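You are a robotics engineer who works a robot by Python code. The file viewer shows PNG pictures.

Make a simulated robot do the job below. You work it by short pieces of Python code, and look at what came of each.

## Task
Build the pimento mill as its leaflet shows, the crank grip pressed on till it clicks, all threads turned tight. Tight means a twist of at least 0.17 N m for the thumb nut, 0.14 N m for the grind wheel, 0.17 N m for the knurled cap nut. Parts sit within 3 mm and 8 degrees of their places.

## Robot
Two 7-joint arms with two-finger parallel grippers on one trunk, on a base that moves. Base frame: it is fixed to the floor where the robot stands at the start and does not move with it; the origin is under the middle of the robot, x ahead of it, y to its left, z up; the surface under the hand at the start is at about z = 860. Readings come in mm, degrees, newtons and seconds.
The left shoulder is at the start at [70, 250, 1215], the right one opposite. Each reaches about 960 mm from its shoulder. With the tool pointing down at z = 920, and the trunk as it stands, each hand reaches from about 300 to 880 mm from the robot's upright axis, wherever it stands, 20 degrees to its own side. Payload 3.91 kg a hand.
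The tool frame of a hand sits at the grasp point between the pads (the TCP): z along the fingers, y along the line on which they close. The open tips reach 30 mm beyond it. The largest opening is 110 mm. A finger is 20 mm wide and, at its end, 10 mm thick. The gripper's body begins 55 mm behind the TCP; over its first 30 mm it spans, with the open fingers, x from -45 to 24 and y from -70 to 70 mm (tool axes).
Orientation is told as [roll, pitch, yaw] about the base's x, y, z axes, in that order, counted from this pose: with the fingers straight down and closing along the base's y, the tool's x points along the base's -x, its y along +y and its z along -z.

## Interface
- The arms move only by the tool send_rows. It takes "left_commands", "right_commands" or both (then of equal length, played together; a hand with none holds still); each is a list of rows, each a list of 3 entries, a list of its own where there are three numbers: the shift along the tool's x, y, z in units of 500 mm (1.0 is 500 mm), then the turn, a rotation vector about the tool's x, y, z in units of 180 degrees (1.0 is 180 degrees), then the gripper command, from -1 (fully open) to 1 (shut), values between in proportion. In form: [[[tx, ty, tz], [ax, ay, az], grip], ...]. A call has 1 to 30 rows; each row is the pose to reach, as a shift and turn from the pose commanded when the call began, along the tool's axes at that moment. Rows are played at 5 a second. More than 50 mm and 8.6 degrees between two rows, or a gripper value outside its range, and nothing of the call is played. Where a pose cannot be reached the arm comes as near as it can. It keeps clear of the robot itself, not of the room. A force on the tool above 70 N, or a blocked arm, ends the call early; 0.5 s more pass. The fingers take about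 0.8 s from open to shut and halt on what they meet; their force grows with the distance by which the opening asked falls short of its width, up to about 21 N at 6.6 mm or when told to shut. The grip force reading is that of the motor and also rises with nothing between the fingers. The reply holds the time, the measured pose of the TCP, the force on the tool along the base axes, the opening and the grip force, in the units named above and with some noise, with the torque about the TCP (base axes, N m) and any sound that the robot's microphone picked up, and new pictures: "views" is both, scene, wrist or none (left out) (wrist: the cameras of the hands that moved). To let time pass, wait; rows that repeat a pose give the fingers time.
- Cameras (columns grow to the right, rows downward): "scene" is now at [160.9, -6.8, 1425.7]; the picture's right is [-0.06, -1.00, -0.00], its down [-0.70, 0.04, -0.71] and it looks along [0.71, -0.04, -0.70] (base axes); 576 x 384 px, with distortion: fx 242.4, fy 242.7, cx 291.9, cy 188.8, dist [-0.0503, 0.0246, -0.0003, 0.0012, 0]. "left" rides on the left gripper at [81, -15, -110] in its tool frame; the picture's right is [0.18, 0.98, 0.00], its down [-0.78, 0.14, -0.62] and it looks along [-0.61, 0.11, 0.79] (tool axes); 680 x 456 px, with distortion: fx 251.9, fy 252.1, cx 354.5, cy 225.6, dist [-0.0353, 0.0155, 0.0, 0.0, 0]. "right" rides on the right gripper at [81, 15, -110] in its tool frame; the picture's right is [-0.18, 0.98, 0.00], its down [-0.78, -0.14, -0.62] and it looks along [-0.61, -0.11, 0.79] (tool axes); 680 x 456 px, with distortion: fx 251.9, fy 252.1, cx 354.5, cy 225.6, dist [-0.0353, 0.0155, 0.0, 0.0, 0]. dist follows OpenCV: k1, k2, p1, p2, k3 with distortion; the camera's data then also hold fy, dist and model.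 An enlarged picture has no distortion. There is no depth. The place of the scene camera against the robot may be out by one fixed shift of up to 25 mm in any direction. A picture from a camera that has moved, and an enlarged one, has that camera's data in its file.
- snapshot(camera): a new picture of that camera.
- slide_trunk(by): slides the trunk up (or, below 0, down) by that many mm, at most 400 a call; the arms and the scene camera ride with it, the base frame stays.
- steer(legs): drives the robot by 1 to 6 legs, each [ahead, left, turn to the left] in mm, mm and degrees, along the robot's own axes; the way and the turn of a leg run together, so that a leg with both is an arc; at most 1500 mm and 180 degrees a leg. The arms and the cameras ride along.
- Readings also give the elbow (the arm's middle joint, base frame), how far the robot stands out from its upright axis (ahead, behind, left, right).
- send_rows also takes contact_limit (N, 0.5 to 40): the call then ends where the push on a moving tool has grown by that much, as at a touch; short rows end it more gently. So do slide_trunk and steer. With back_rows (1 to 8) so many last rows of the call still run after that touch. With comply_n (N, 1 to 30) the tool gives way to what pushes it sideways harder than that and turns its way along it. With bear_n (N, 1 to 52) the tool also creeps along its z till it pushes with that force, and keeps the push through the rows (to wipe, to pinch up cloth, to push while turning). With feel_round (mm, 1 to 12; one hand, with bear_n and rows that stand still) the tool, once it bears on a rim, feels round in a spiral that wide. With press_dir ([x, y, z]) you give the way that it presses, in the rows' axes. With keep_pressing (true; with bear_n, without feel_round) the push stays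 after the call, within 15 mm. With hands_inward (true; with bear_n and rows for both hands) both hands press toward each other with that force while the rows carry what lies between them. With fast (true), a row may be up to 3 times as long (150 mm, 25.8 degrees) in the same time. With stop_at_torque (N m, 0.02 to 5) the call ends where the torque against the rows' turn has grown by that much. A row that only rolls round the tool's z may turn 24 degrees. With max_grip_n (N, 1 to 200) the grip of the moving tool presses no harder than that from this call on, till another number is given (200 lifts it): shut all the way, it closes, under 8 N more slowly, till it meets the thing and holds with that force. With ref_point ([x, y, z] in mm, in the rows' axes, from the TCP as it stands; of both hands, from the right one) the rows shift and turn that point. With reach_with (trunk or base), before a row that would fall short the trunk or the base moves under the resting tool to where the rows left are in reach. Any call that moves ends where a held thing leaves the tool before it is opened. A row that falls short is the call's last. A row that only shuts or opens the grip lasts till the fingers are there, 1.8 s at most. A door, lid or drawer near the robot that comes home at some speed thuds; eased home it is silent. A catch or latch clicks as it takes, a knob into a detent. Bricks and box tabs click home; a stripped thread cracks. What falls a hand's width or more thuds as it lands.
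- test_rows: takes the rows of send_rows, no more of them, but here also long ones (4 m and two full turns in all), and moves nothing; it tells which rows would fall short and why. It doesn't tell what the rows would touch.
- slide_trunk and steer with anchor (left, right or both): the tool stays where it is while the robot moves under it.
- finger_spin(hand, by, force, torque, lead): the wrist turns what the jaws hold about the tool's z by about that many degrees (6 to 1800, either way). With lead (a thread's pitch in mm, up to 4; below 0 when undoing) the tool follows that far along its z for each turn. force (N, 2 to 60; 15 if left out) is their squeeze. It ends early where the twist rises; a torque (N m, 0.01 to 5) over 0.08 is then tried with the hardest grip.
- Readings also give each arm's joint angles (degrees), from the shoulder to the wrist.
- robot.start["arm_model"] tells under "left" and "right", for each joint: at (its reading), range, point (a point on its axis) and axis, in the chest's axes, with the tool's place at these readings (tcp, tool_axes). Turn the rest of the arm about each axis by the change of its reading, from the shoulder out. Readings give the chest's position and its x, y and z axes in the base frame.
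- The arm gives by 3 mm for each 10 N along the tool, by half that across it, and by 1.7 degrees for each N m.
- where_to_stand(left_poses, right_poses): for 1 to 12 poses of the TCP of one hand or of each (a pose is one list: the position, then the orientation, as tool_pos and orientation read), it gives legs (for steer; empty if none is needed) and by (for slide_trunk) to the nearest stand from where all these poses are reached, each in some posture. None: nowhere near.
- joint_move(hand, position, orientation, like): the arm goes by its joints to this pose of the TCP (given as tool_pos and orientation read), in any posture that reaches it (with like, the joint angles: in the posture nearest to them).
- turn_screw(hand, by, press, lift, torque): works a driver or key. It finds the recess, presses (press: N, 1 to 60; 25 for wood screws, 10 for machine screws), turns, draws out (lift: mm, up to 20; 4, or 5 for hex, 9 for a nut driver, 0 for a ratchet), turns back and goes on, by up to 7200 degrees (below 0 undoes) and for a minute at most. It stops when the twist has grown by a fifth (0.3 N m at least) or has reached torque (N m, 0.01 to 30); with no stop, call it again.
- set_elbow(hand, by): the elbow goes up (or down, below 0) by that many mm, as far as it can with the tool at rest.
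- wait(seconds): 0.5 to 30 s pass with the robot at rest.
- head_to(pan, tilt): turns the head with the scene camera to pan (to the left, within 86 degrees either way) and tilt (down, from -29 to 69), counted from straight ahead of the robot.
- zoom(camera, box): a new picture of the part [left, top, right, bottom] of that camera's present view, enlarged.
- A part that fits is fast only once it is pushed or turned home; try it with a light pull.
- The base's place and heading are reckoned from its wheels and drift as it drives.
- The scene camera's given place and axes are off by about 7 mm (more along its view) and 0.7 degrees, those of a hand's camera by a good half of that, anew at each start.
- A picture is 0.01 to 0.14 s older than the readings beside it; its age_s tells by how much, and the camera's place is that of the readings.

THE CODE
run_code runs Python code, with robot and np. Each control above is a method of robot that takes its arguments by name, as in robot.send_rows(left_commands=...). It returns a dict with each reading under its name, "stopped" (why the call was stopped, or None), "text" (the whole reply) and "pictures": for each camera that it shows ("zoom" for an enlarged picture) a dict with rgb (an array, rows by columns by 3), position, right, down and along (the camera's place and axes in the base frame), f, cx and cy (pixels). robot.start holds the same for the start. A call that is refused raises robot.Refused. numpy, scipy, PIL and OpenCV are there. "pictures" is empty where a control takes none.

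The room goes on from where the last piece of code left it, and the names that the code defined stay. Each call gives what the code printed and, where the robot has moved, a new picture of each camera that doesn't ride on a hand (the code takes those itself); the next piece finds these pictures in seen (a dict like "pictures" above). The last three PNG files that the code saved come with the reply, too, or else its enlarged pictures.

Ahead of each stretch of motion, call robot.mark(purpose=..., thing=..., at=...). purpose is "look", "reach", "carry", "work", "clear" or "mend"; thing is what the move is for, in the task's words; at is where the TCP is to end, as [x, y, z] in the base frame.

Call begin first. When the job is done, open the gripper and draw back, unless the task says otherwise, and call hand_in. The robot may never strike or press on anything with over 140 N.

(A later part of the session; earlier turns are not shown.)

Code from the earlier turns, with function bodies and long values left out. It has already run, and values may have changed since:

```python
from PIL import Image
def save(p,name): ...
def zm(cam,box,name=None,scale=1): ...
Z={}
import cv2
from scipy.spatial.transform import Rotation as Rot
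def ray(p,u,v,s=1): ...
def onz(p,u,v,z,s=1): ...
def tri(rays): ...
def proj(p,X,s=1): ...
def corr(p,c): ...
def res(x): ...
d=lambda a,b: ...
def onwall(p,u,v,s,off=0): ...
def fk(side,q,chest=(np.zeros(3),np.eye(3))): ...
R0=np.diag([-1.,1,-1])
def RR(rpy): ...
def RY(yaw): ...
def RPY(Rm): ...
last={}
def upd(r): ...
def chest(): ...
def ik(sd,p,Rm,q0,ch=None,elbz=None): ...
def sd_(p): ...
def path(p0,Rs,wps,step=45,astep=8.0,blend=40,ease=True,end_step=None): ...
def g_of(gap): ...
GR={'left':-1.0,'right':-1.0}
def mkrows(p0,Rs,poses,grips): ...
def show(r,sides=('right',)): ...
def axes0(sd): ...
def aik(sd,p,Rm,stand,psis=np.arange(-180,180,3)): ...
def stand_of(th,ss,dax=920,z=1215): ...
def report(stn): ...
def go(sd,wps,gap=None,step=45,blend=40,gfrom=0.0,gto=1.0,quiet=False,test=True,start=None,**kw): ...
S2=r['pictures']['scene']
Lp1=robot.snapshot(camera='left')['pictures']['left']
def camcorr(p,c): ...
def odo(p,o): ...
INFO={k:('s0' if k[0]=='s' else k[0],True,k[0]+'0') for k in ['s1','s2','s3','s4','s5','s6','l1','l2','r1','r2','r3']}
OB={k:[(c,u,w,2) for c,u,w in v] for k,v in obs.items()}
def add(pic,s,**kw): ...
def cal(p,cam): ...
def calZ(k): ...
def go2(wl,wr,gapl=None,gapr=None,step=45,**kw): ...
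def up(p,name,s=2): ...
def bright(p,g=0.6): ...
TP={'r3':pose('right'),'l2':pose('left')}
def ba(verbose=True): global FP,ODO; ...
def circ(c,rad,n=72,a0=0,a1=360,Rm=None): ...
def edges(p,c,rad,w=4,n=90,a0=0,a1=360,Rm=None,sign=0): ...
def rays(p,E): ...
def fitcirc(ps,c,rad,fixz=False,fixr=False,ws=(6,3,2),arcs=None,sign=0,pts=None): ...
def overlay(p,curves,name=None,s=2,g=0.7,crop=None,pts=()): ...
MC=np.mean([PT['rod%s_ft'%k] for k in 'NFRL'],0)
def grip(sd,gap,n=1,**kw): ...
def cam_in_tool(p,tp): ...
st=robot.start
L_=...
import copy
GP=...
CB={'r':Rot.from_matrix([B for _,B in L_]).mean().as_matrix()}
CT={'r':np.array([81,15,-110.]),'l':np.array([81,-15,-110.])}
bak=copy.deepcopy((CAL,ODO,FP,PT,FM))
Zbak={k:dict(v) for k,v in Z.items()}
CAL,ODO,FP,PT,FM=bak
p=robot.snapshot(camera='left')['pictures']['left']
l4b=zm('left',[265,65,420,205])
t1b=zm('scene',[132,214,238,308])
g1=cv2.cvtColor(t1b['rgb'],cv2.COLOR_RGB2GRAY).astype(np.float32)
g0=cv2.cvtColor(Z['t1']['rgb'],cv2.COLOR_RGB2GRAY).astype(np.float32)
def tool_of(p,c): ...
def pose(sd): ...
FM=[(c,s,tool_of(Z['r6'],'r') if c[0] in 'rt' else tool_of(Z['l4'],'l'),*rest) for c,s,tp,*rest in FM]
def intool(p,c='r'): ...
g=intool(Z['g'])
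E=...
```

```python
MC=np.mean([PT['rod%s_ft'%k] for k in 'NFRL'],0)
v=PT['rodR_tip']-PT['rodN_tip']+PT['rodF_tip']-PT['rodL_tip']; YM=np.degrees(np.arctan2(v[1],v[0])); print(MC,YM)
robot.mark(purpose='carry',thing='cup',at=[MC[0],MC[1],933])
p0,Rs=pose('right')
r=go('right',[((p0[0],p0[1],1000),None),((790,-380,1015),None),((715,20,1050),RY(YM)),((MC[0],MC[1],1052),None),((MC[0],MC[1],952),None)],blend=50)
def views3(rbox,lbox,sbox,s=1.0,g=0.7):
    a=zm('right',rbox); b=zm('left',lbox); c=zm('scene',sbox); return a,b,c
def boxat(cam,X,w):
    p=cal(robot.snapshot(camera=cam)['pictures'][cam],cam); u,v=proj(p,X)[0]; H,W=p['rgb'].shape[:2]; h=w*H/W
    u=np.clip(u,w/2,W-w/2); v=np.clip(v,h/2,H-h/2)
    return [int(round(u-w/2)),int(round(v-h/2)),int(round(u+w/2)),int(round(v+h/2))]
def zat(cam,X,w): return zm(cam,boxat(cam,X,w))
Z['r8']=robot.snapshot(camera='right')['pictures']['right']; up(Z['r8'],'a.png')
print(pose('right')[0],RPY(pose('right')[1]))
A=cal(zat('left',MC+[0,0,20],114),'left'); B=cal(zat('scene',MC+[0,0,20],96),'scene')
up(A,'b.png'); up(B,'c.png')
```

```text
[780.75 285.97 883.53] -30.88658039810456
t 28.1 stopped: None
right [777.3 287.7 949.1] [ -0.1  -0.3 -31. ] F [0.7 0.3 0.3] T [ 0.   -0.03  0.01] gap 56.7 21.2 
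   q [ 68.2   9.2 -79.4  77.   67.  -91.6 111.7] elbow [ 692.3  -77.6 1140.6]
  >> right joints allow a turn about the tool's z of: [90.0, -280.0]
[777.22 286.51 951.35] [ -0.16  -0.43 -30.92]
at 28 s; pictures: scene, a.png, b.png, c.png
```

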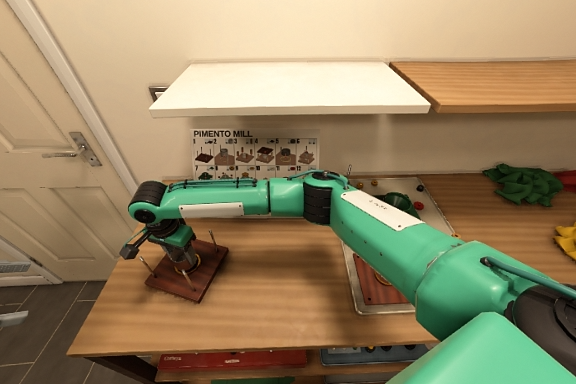

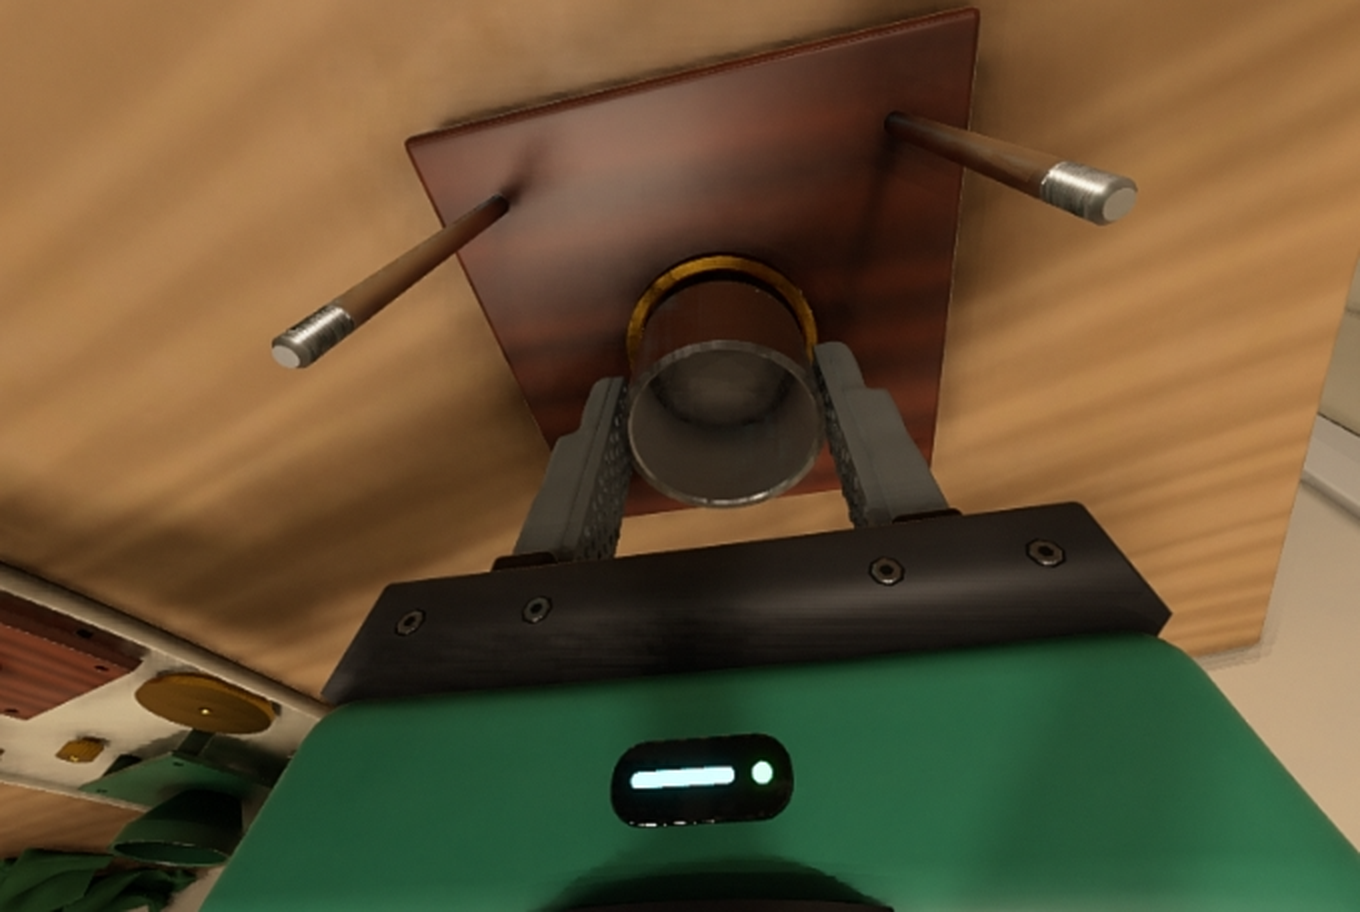

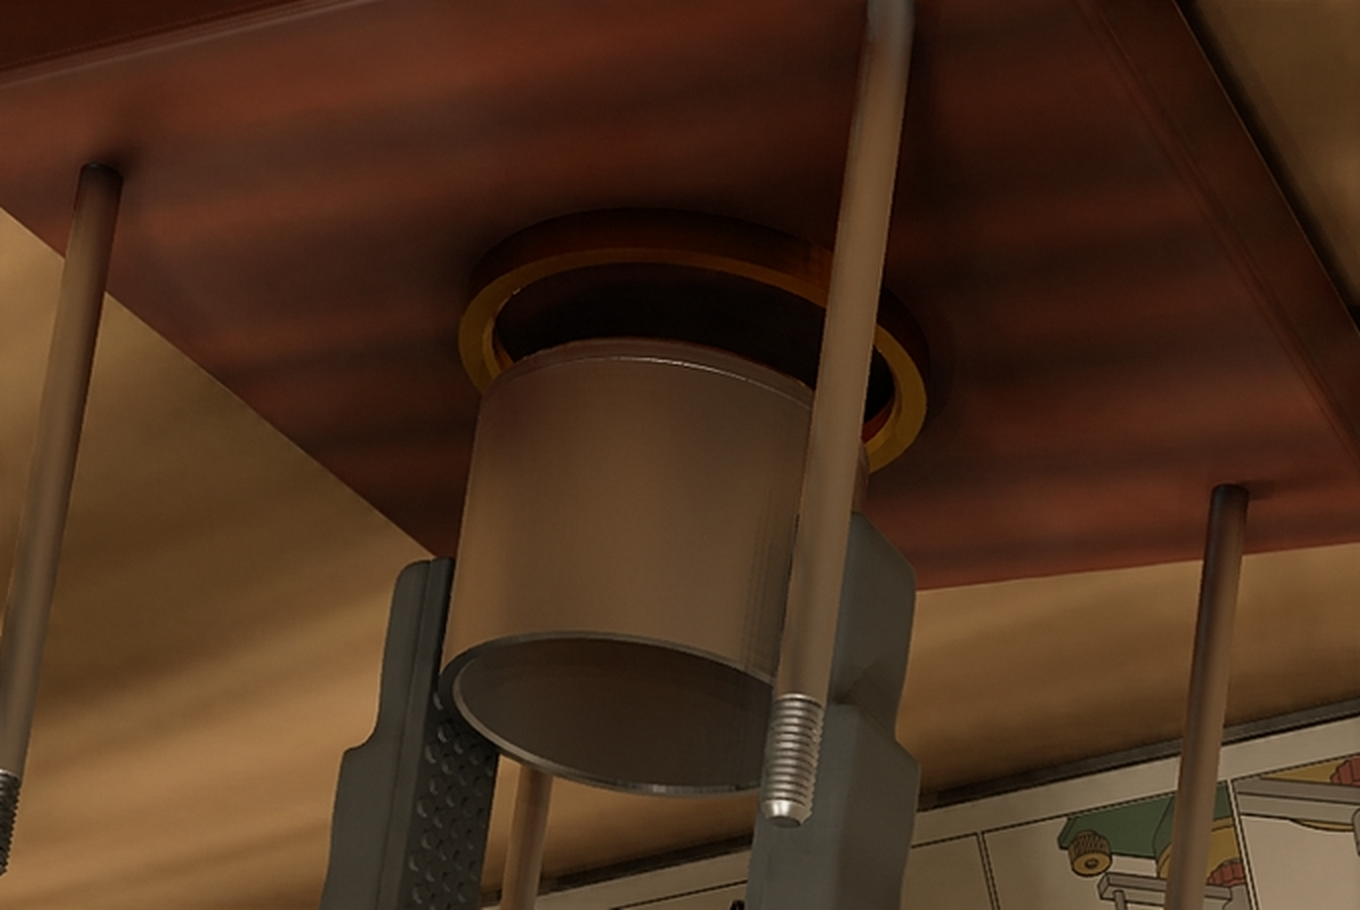

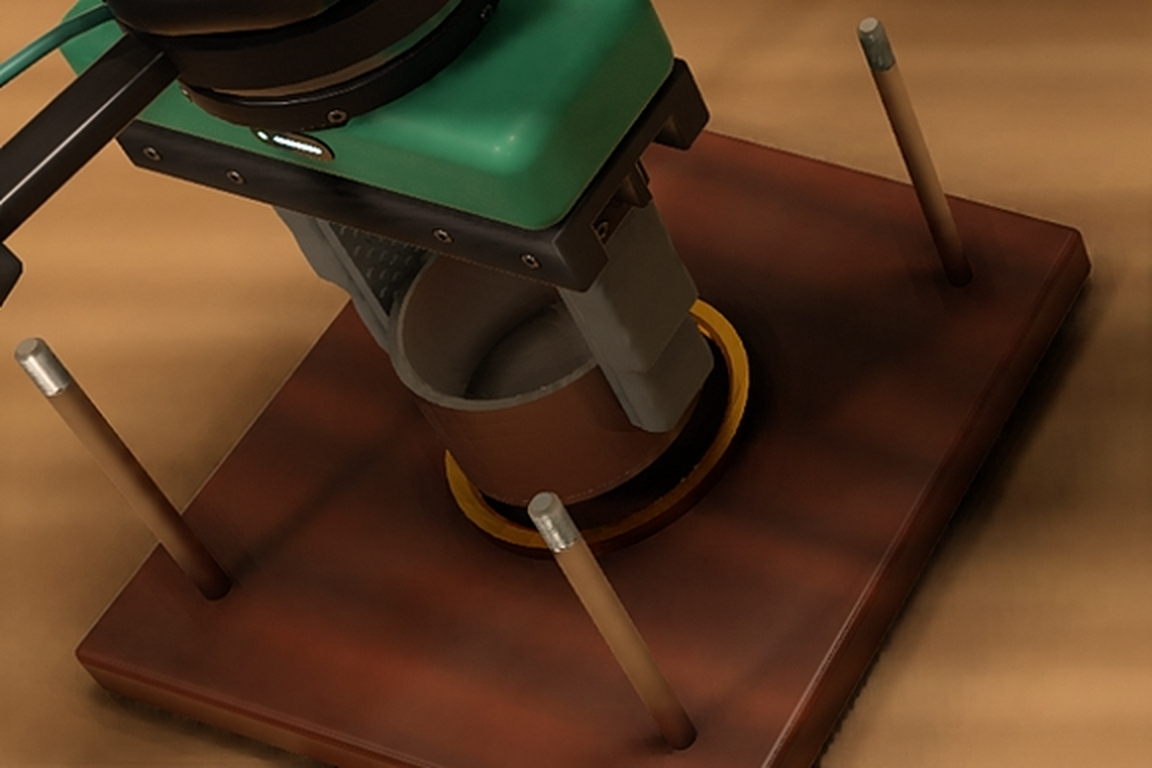

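```python
Z['l5']=zat('left',MC+[0,0,20],114); Z['t5']=zat('scene',MC+[0,0,20],96)
Z['r9']=zm('right',[120,85,280,195]); Z['r10']=zm('right',[430,35,590,145])
im=np.vstack([bright(Z['r9'],.8),bright(Z['r10'],.8)]); Image.fromarray(im).resize((1360,1820),Image.LANCZOS).save('a.png')
for k in('r9','r10'): print(proj(cal(Z[k],'right'),[PT[n] for n in('rodN_tip','rodN_ft','rodL_tip','rodL_ft')],2))
```

```text
[[ 263.74  728.65]
 [1112.36  134.38]
 [3664.87  101.  ]
 [2729.27 -205.76]]
[[-2268.88  1134.89]
 [-1424.68   543.71]
 [ 1114.54   510.51]
 [  183.81   205.35]]
at 28 s; pictures: a.png
```

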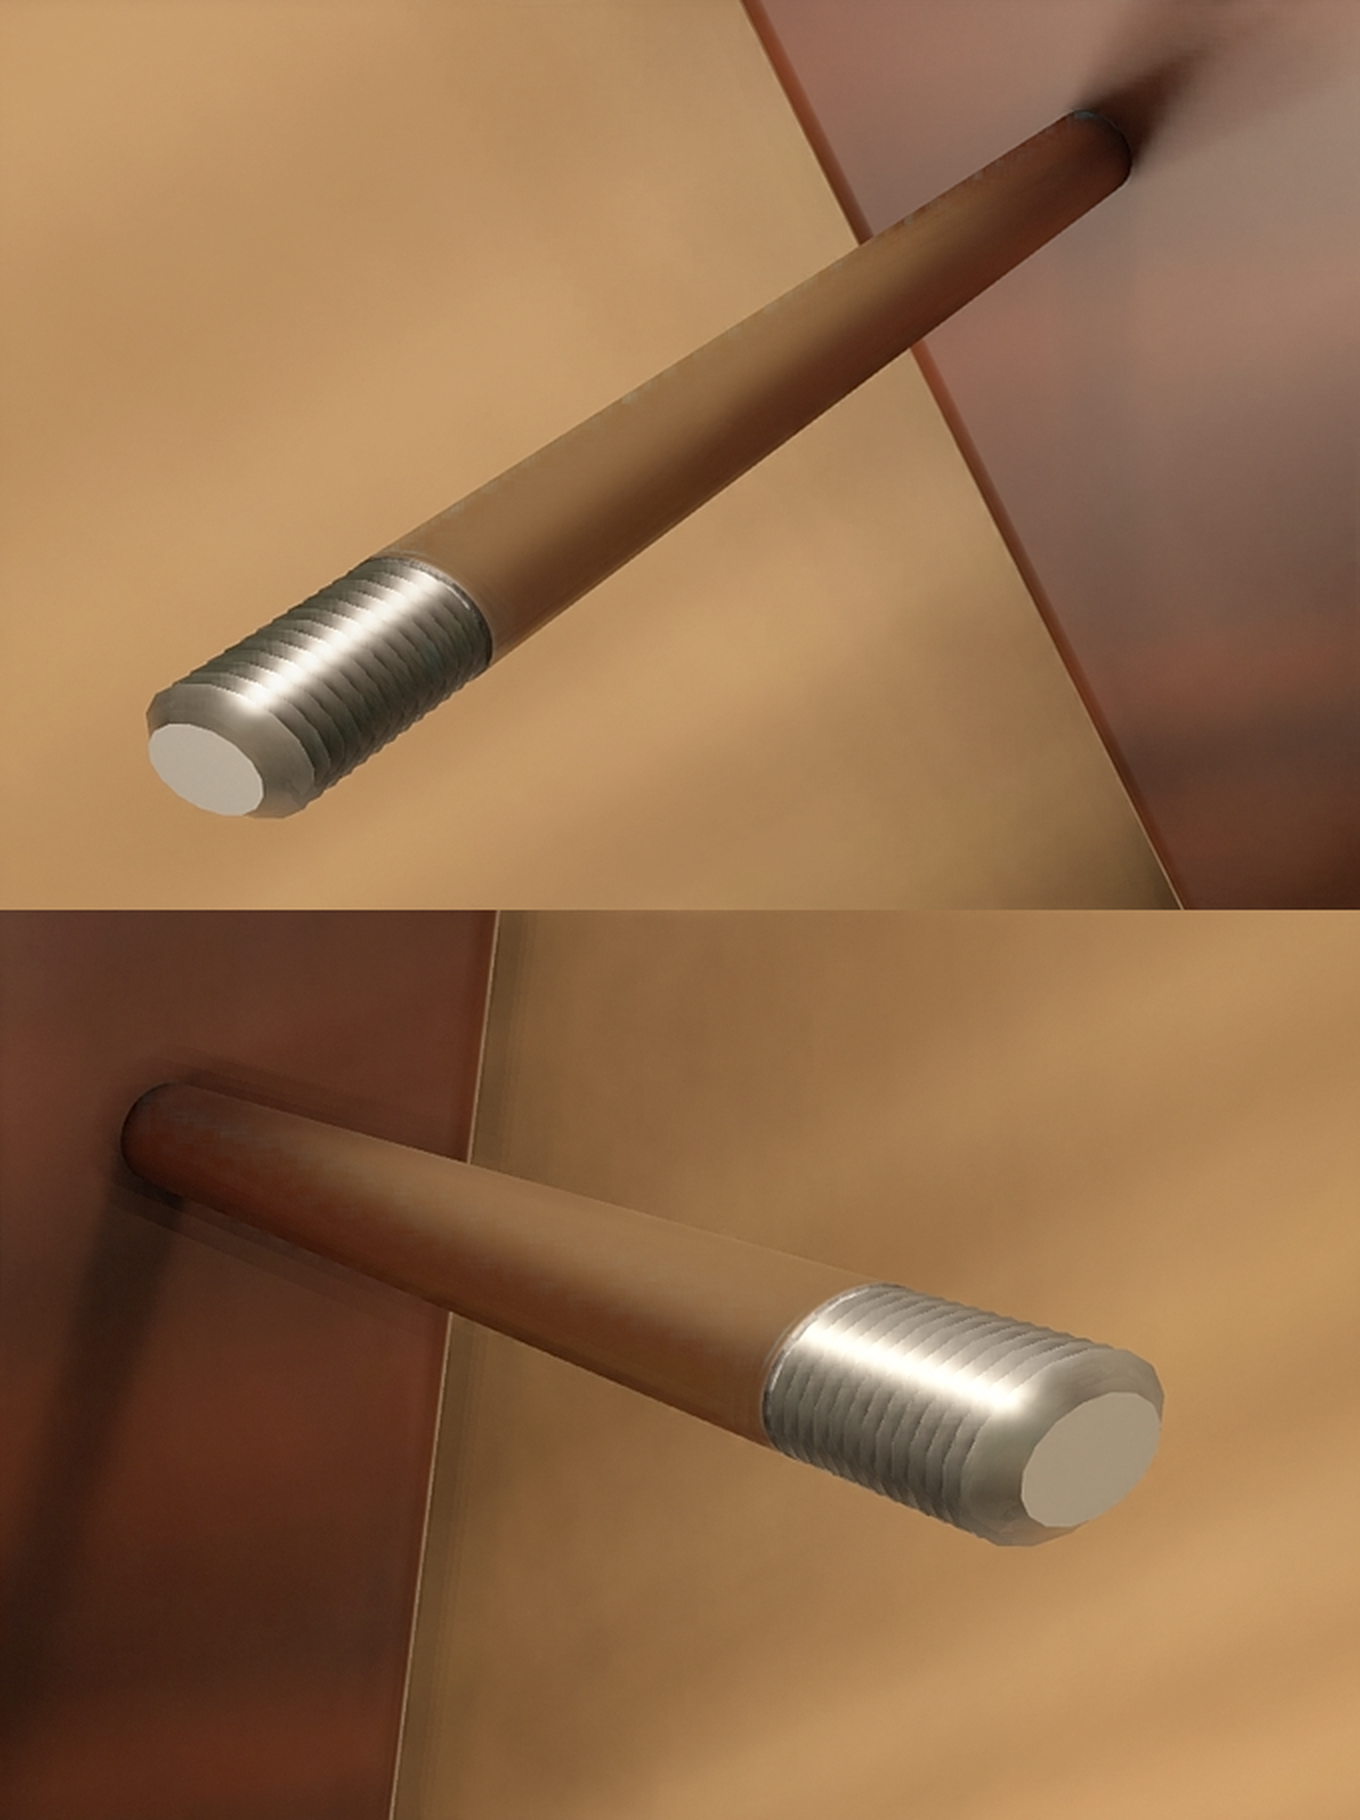

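```python
INFO.update({'r9':('r',False,'r4'),'r10':('r',False,'r4'),'l5':('l',False,'l2'),'t5':('s1',False,'t')})
add('r9',2,rodN_tip=(205,769),rodN_ft=(1090,148)); add('r10',2,rodL_tip=(1092,549),rodL_ft=(171,224))
add('l5',2,rodL_tip=(786,821),rodN_ft=(102,172),rodF_ft=(1231,492))
add('t5',2,rodN_tip=(543,502),rodL_tip=(29,347),rodR_tip=(869,25))
FM.append(('l5',2,tool_of(Z['r9'],'r'),56.7,1,-1,453,557,3))
FM.append(('t5',2,tool_of(Z['r9'],'r'),56.7,1,-1,636,430,6))
ba()
```

```text
big l4 rodL_ft [0.43 3.09]
big l4 rodL_tip [-2.29  0.95]
big l5 rodL_tip [ 0.5  -6.85]
big Lp rodF_tip [0.41 3.45]
big Lp rodL_tip [-0.11  2.7 ]
finger rf2 [-0.3 -2.7]
finger lf1 [1.07 2.27]
finger lf2 [ 0.51 -1.64]
finger l5 [-1.65 -0.83]
cost 97.40298643769549 n 274 odo [ 0.35 -0.11 -0.06] finger [ 9.84  0.95 29.77]
l [ 5.11  2.17 -0.34 -0.09  0.27  0.01] +- [0.25 0.39 0.6  0.07 0.05 0.05]
r [-3.59 -1.22  1.7  -0.03 -0.22 -0.11] +- [0.24 0.37 0.6  0.06 0.06 0.05]
s0 [-6.74 -8.41  0.57 -0.09 -0.24  0.04] +- [0.92 0.86 0.59 0.06 0.06 0.04]
s1 [-7.48 -6.73  0.27 -0.05 -0.23  0.01] +- [1.08 0.86 0.67 0.06 0.06 0.03]
l0 [ 0.05 -0.04 -0.    0.01  0.04 -0.02]
l1 [ 0.01  0.25  0.02 -0.06 -0.    0.05]
l2 [-0.09 -0.04  0.02  0.   -0.02  0.  ]
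r0 [ 0.04  0.15  0.05 -0.03  0.    0.01]
r1 [-0.   -0.22 -0.07  0.05  0.01 -0.01]
r2 [-0.07  0.27  0.08 -0.05 -0.01 -0.01]
r3 [ 0.03  0.09 -0.08 -0.01  0.01  0.01]
r4 [ 0.24 -0.3   0.03  0.03  0.01  0.01]
rodN_tip [695.68 263.23 987.05] [0.33 0.34 0.57] [407.81 475.31]
rodN_ft [695.47 263.48 884.26] [0.33 0.35 0.59] [408.   475.56]
rodL_ft [759.42 370.02 884.18] [0.33 0.34 0.61] [525.87 436.24]
rodF_tip [865.7  306.37 986.68] [0.44 0.35 0.59] [486.78 318.69]
rodF_ft [865.65 306.38 884.46] [0.43 0.35 0.62] [486.78 318.73]
rodR_tip [802.18 199.98 986.87] [0.4  0.34 0.6 ] [369.15 357.62]
rodR_ft [802.11 200.05 884.33] [0.41 0.35 0.63] [369.2  357.71]
phNL [ 562.03 -170.69  883.78] [0.39 0.42 0.69] [-44.77 511.7 ]
phNR [ 535.65 -291.88  883.79] [0.39 0.46 0.69] [-168.8   511.18]
phFL [ 683.16 -197.13  883.75] [0.47 0.4  0.7 ] [-44.32 387.71]
phFR [ 656.87 -318.4   883.71] [0.46 0.46 0.7 ] [-168.4   387.09]
pcNL [ 552.24 -155.4   883.58] [0.43 0.47 0.7 ] [-31.97 524.57]
pcNR [ 520.52 -301.71  883.57] [0.39 0.47 0.69] [-181.68  523.81]
pcFL [ 698.23 -187.22  883.75] [0.48 0.4  0.7 ] [-31.38 375.15]
pcFR [ 666.37 -333.7   883.67] [0.48 0.47 0.7 ] [-181.28  374.49]
washer [ 639.37 -355.86  869.56] [0.48 0.51 0.81] [-208.77  396.05]
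lid [ 753.15 -236.53  877.66] [0.73 0.44 0.95] [-67.6  310.85]
nutB [ 707.46 -414.19  880.65] [0.5 0.5 0.7] [-250.94  316.93]
hhNL [ 768.65 -321.2   892.47] [0.49 0.4  0.67] [-146.9   277.36]
hhNR [ 742.25 -442.46  892.49] [0.48 0.46 0.67] [-271.    276.84]
sp1 [ 505.25 -463.42  923.01] [0.46 0.57 0.76] [-342.85  503.66]
sp2 [ 554.1  -474.07  922.92] [0.49 0.57 0.76] [-342.65  453.65]
sp4 [ 651.78 -495.17  922.95] [0.49 0.58 0.74] [-342.07  353.73]
nutA [ 515.41 -398.79  880.71] [0.44 0.52 0.7 ] [-277.55  507.75]
shaft_tip [ 982.7  -291.39  980.14] [0.84 0.62 0.81] [-71.39  74.87]
nutC [ 977.3  -349.64  880.66] [0.46 0.34 0.67] [-129.43   67.51]
nutD [ 976.57 -411.09  880.79] [0.66 0.56 0.71] [-189.57   54.89]
hub [ 881.09 -228.7   883.58] [0.72 0.55 0.85] [-32.22 187.65]
hhFL [ 889.53 -347.57  892.47] [0.38 0.32 0.64] [-146.43  153.63]
rodL_tip [759.26 369.9  986.88] [0.32 0.33 0.56] [525.72 436.37]
sp3 [ 602.99 -484.61  922.96] [0.56 0.65 0.77] [-342.35  403.65]
wheel [ 827.05 -510.21  874.71] [0.41 0.42 0.76] [-318.75  179.36]
hcFR [ 872.62 -483.96  892.41] [0.41 0.38 0.67] [-283.25  140.57]
hcFL [ 904.72 -337.75  892.29] [0.39 0.32 0.64] [-133.56  140.94]
at 28 s; pictures: none, as the robot has not moved
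```

```python
OB['rodF_tip']=[o for o in OB['rodF_tip'] if o[0]!='Lp']; OB['rodL_tip']=[o for o in OB['rodL_tip'] if o[0]!='Lp']
for k in 'NFRL': OB['rod%s_tip'%k]=[(c,u,w+(2 if c=='l4' else 0),s) for c,u,w,s in OB['rod%s_tip'%k]]
OB['rodL_ft']=[(c,u,w+(2 if c=='l4' else 0),s) for c,u,w,s in OB['rodL_ft']]
ba(False)
MC=np.mean([PT['rod%s_ft'%k] for k in 'NFRL'],0); print(MC,[PT['rod%s_tip'%k] for k in 'NRFL'])
g=intool(Z['g']); ci=fitcirc([g],[0,0,-5.5],28.5,fixr=True,pts=[E]); print(ci)
tp,tR=pose('right'); cw=tp+tR@R0@ci[0]; print('cup',cw)
A,B=calZ('l5'),calZ('t5')
ringz=MC+[0,0,5]
cv_=[circ(cw,28.5),circ(cw-[0,0,43],28.5),circ(ringz,34),circ(ringz,30)]
overlay(A,cv_,'a.png',crop=(350,150,1050,850)); overlay(B,cv_,'b.png',crop=(330,200,830,620))
```

```text
big l4 rodL_tip [-2.41  0.64]
big l5 rodL_tip [ 0.29 -4.39]
finger rf2 [-0.42 -2.78]
finger lf1 [0.97 2.54]
cost 82.81276192297695 n 270 odo [ 0.35  0.28 -0.05] finger [ 9.86  0.98 29.91]
l [ 5.17  1.97 -0.11 -0.09  0.24 -0.  ] +- [0.25 0.38 0.6  0.07 0.05 0.05]
r [-3.55 -1.21  1.53 -0.02 -0.24 -0.1 ] +- [0.24 0.36 0.59 0.06 0.06 0.05]
s0 [-6.77 -8.51  0.53 -0.1  -0.22  0.05] +- [0.92 0.87 0.58 0.06 0.06 0.04]
s1 [-7.88 -6.78  0.24 -0.06 -0.21  0.01] +- [1.08 0.85 0.66 0.06 0.06 0.03]
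[780.48 285.03 884.46] [array([695.58, 263.35, 987.3 ]), array([801.95, 200.09, 987.19]), array([865.42, 306.34, 987.04]), array([759.13, 369.88, 987.17])]
(array([ 0.3 ,  0.38, -5.45]), np.float64(28.5), 0.081, 14)
cup [777.7  286.66 945.9 ]
at 28 s; pictures: a.png, b.png
```

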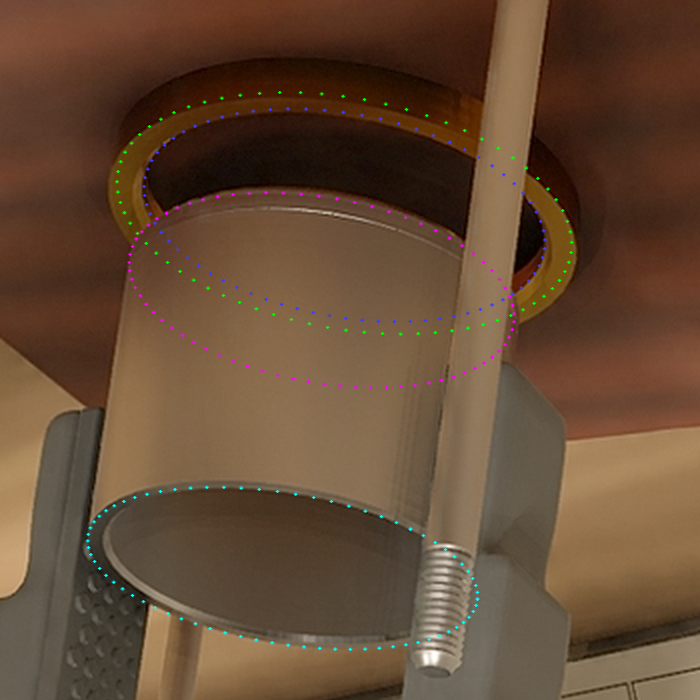

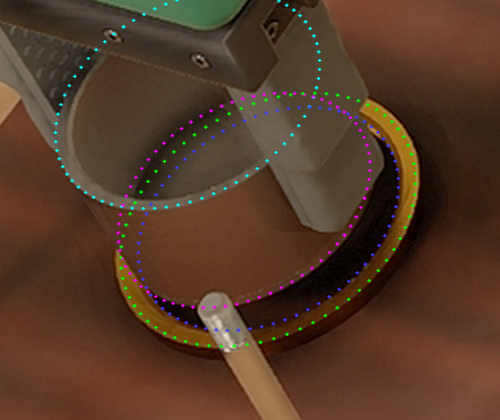

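```python
def lin(sd,pts,Rt=None,gap=None,quiet=False,**kw):
    """explicit rows through absolute points (no easing)"""
    p0,Rs=pose(sd); g=GR[sd] if gap is None else g_of(gap)
    ps=[(np.array(p,float),Rs if Rt is None else Rt) for p in pts]
    r=upd(robot.send_rows(**{sd+'_commands':mkrows(p0,Rs,ps,[g]*len(ps))},**kw)); GR[sd]=g
    if not quiet: show(r,(sd,)); p,Rm=pose(sd); print('   true',p,RPY(Rm))
    return r
tx=tp+(MC-cw)*[1,1,0]
r=lin('right',[(tx[0],tx[1],z) for z in(947,942,938,935,932.5,931)],Rt=RY(YM),contact_limit=4)
A=cal(zat('left',MC+[0,0,20],114),'left'); overlay(A,[],'a.png',s=1.5)
```

```text
t 30.0 stopped: stopped in row 6 (right hand): the force on the tool changed by as much as was asked; the commanded pose now lies on the row's line, as far along as the tool got
right [780.1 287.1 932.6] [  0.1   0.2 -30.3] F [-2.2 -0.2  0.4] T [ 0.06  0.01 -0.04] gap 56.7 20.8 
   q [ 66.9   9.2 -79.4  75.5  66.4 -90.  109.9] elbow [ 694.   -79.6 1130.3]
  >> right joints allow a turn about the tool's z of: [90.0, -280.0] | stopped in row 6 (right hand): the force on the tool changed by as much as was asked; the commanded pose now lies on the row's line, as far along as the tool got
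   true [779.7  285.35 935.14] [  0.02   0.32 -30.46]
at 30 s; pictures: scene, a.png
```

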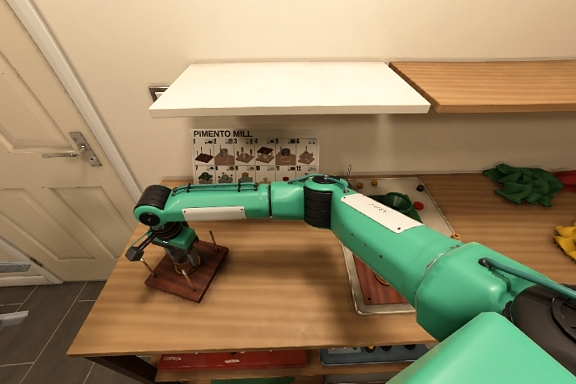

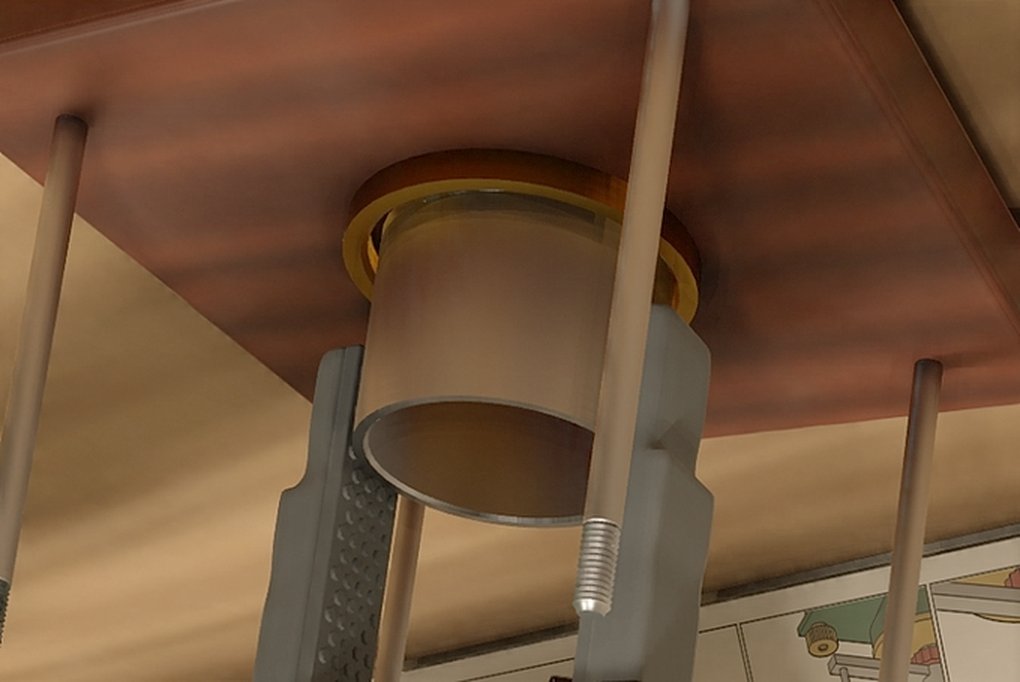

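```python
RC={'right':RR([0.1,0.3,-30.55]),'left':RR([0,-45,-66])}
def blendRC(sd,Rt,k=0.3):
    RC[sd]=Rot.from_rotvec(k*Rot.from_matrix(Rt@RC[sd].T).as_rotvec()).as_matrix()@RC[sd]
def go(sd,wps,gap=None,step=45,blend=40,gfrom=0.0,gto=1.0,quiet=False,pre=None,post=None,**kw):
    """pre: (gap, rows) to open first in the same call; post: (gap or None for shut, rows) at the end"""
    p0,_=pose(sd); Rs=RC[sd]
    ps=path(p0,Rs,wps,step=step,blend=blend)
    g0=GR[sd] if pre is None else g_of(pre[0]); g1=g0 if gap is None else g_of(gap)
    n=len(ps); u=np.clip(((np.arange(n)+1)/n-gfrom)/max(gto-gfrom,1e-6),0,1); gs=list(g0+(g1-g0)*u)
    if pre: ps=[(p0,Rs)]*pre[1]+ps; gs=[g0]*pre[1]+gs
    if post: ps=ps+[ps[-1]]*post[1]; gs=gs+[1.0 if post[0] is None else g_of(post[0])]*post[1]
    n=len(ps); sub=list(range(n)) if n<=30 else sorted(set(np.linspace(0,n-1,30).round().astype(int)))
    t=robot.test_rows(**{sd+'_commands':mkrows(p0,Rs,[ps[j] for j in sub],[gs[j] for j in sub])})['text']
    if 'every row is in reach' not in t: print('TEST:',t); raise RuntimeError('out of reach')
    i=0
    while i<n:
        m=n-i if n-i<=30 else min(30,(n-i+1)//2)
        r=upd(robot.send_rows(**{sd+'_commands':mkrows(p0,Rs,ps[i:i+m],gs[i:i+m])},**kw))
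        GR[sd]=float(gs[i+m-1]); p0,Rs=ps[i+m-1]; i+=m
        if r['stopped']: break
    p,Rm=pose(sd)
    if r['stopped']: RC[sd]=Rm
    else: RC[sd]=Rs; blendRC(sd,Rm)
    if not quiet: show(r,(sd,)); print('   rows',n,'true',p,RPY(Rm),'err',p-ps[-1][0])
    return r
def lin(sd,pts,Rt=None,gap=None,quiet=False,k=0.7,**kw):
    p0,Rtrue=pose(sd); Rs=RC[sd]; g=GR[sd] if gap is None else g_of(gap)
    Rn=Rs if Rt is None else Rot.from_rotvec(k*Rot.from_matrix(Rt@Rtrue.T).as_rotvec()).as_matrix()@Rs
    ps=[(np.array(p,float),Rn) for p in pts]
    r=upd(robot.send_rows(**{sd+'_commands':mkrows(p0,Rs,ps,[g]*len(ps))},**kw)); GR[sd]=g; RC[sd]=Rn
    if not quiet: show(r,(sd,)); p,Rm=pose(sd); print('   true',p,RPY(Rm))
    return r
def show(r,sides=('right',)):
    print('t',r['time'],'stopped:',(r['stopped'] or '')[:110])
    for sd in sides: print(' ',sd,np.array(r[sd+'_tool_pos']),'F',np.array(r[sd+'_ft_force']),'T',np.array(r[sd+'_ft_torque']),'gap',r[sd+'_finger_gap'],r[sd+'_grasp_force'],'q',np.round(r[sd+'_joint angles']).astype(int),'elb',np.round(r[sd+'_elbow']).astype(int))
    extra=[l for l in r['text'].split('\n') if not l.startswith(('time','left_','right_','trunk travel','robot x','stands out','chest ','head pan','stopped in')) and 'joints allow' not in l]
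    if extra: print('  >>',' | '.join(extra))
tp,_=pose('right')
robot.mark(purpose='clear',thing='cup',at=[tp[0],tp[1],1035])
r=grip('right',70)
sp=PT['sp4']
robot.mark(purpose='reach',thing='spacer',at=[sp[0],sp[1],918])
r=go('right',[((tp[0],tp[1],1040),None),((690,0,1035),None),((sp[0],sp[1],1000),RY(-15)),((sp[0],sp[1],965),None)],gap=44,gfrom=0.3,blend=45)
Z['a']=zat('right',sp,200); up(Z['a'],'a.png')
```

```text
t 30.6 stopped: 
  right [779.2 286.2 932.7] F [0.2 0.1 0. ] T [ 0.   -0.02 -0.02] gap 69.4 0.0 q [ 67   9 -79  76  66 -90 110] elb [ 694  -80 1130]
t 36.6 stopped: 
  right [ 651.7 -493.9  962.3] F [0.6 0.2 0.5] T [-0.02  0.   -0.01] gap 43.7 0.2 q [ 51 110 -85 105  95 -56  25] elb [ 342 -524 1359]
   rows 23 true [ 652.48 -493.91  964.5 ] [ -0.03  -0.07 -14.98] err [ 0.92  1.   -0.5 ]
at 37 s; pictures: scene, a.png
```

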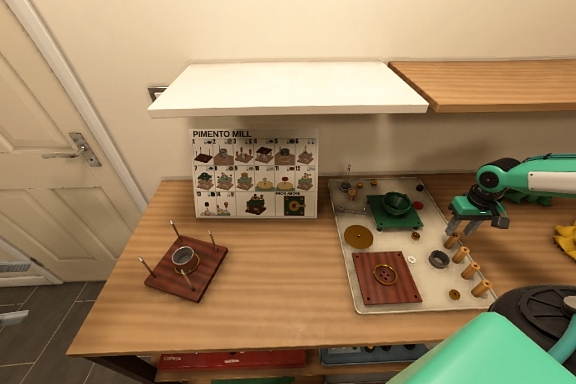

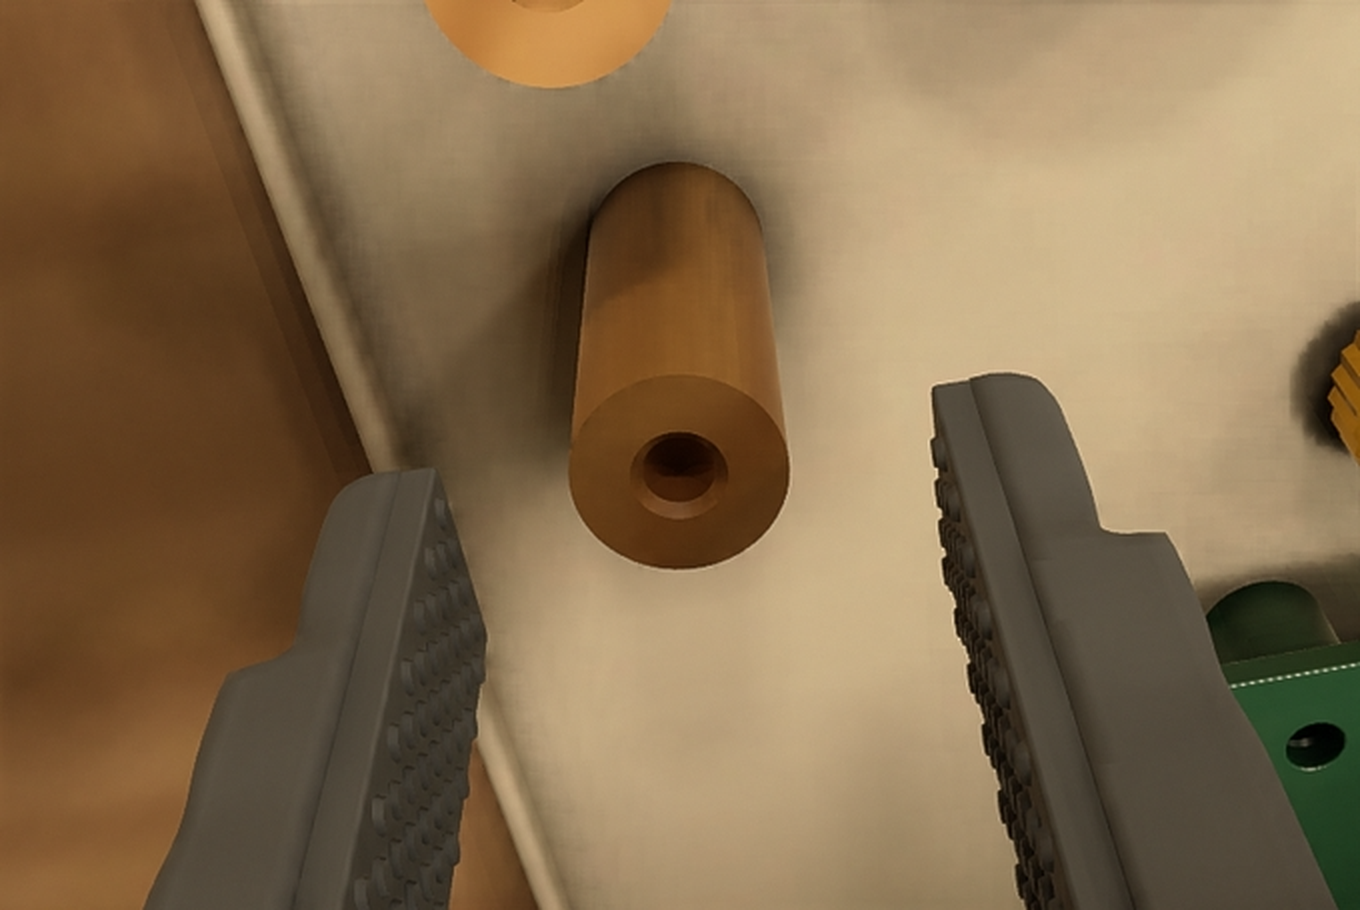

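```python
Z['r11']=Z['a']; INFO['r11']=('r',False,'r5'); add('r11',2,sp4=(679,473),hhNR=(1315,745))
A=calZ('r11'); c0=onz(A,679,472,923,2); f=fitcirc([A],c0,11.8,fixz=True,ws=(5,3,2)); print(c0,f,PT['sp4'])
overlay(A,[circ(*f[:2]),circ(f[0]*[1,1,0]+[0,0,865.3],f[1])],'a.png',crop=(480,100,900,620))
sp=f[0]
r=go('right',[((sp[0],sp[1],950),RY(-15)),((sp[0],sp[1],918),None)],step=30,blend=10,post=(None,4))
Z['g']=zm('right',[290,130,430,270],'b.png',2)
```

```text
[ 653.03 -495.93  923.  ] (array([ 653.36, -496.12,  923.  ]), np.float64(11.052311723158418), 0.048, 88) [ 651.56 -494.91  923.09]
t 38.8 stopped: 
  right [ 652.5 -495.3  915.3] F [0.7 0.1 0.2] T [-0.01  0.01  0.  ] gap 20.6 20.7 q [ 49 106 -89 102  94 -50  25] elb [ 366 -522 1339]
   rows 8 true [ 651.69 -496.17  918.46] [ -0.1    0.05 -15.05] err [-1.67 -0.05  0.46]
at 39 s; pictures: scene, a.png, b.png
```

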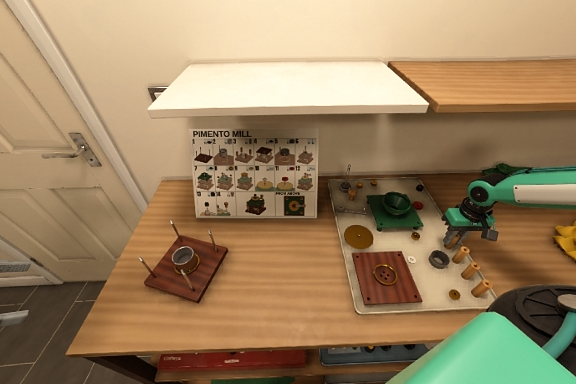

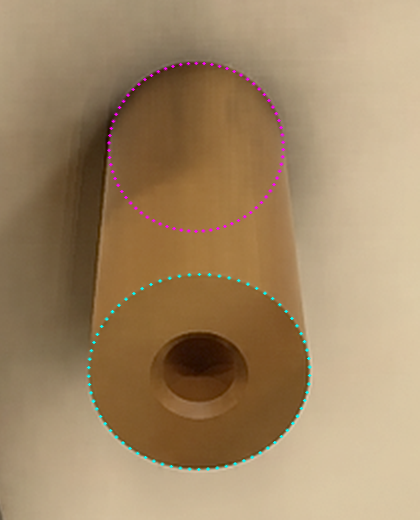

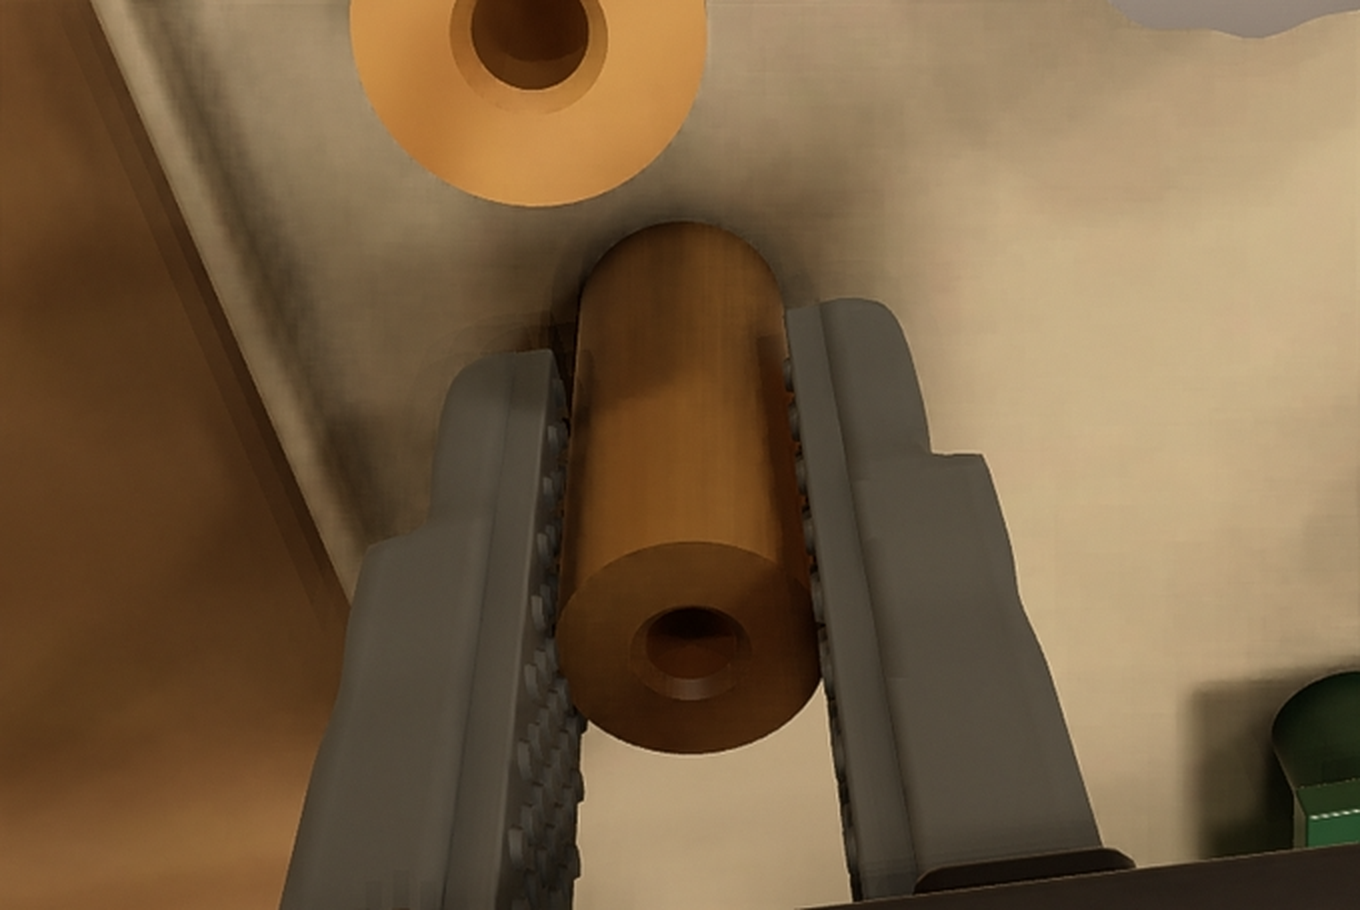

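```python
G=cal(Z['g'],'right'); A=calZ('r11')
c0=onz(G,690,647,923,2); print('held',fitcirc([G],c0,11.05,fixz=True,ws=(6,3,2)))
c0=onz(G,528,35,923,2); f1=fitcirc([G],c0,11.05,fixz=True,ws=(10,4,2)); print('sp3 now',f1)
f2=fitcirc([A],f1[0],11.05,fixz=True,fixr=True,ws=(12,4,2)); print('sp3 before',f2,PT['sp3'])
print(onz(A,1315,745,892.5,2),PT['hhNR'])
gi=intool(Z['g']); print('in hand',fitcirc([gi],onz(gi,690,647,4.5,2),11.05,fixz=True,ws=(6,3,2)))
Z['r12']=zm('right',[330,0,680,234]); up(Z['r12'],'a.png')
```

```text
held (array([ 653.03, -496.69,  923.  ]), np.float64(11.168970044461306), 0.041, 82)
sp3 now (array([ 603.32, -485.36,  923.  ]), np.float64(11.206159475533989), 0.022, 50)
sp3 before (array([ 604.19, -485.41,  923.  ]), np.float64(11.05), 0.041, 34) [ 602.79 -484.36  923.1 ]
[ 743.27 -442.64  892.5 ] [ 742.07 -442.28  892.56]
in hand (array([ 1.48, -0.17,  4.5 ]), np.float64(11.181558640197217), 0.045, 83)
at 39 s; pictures: a.png
```

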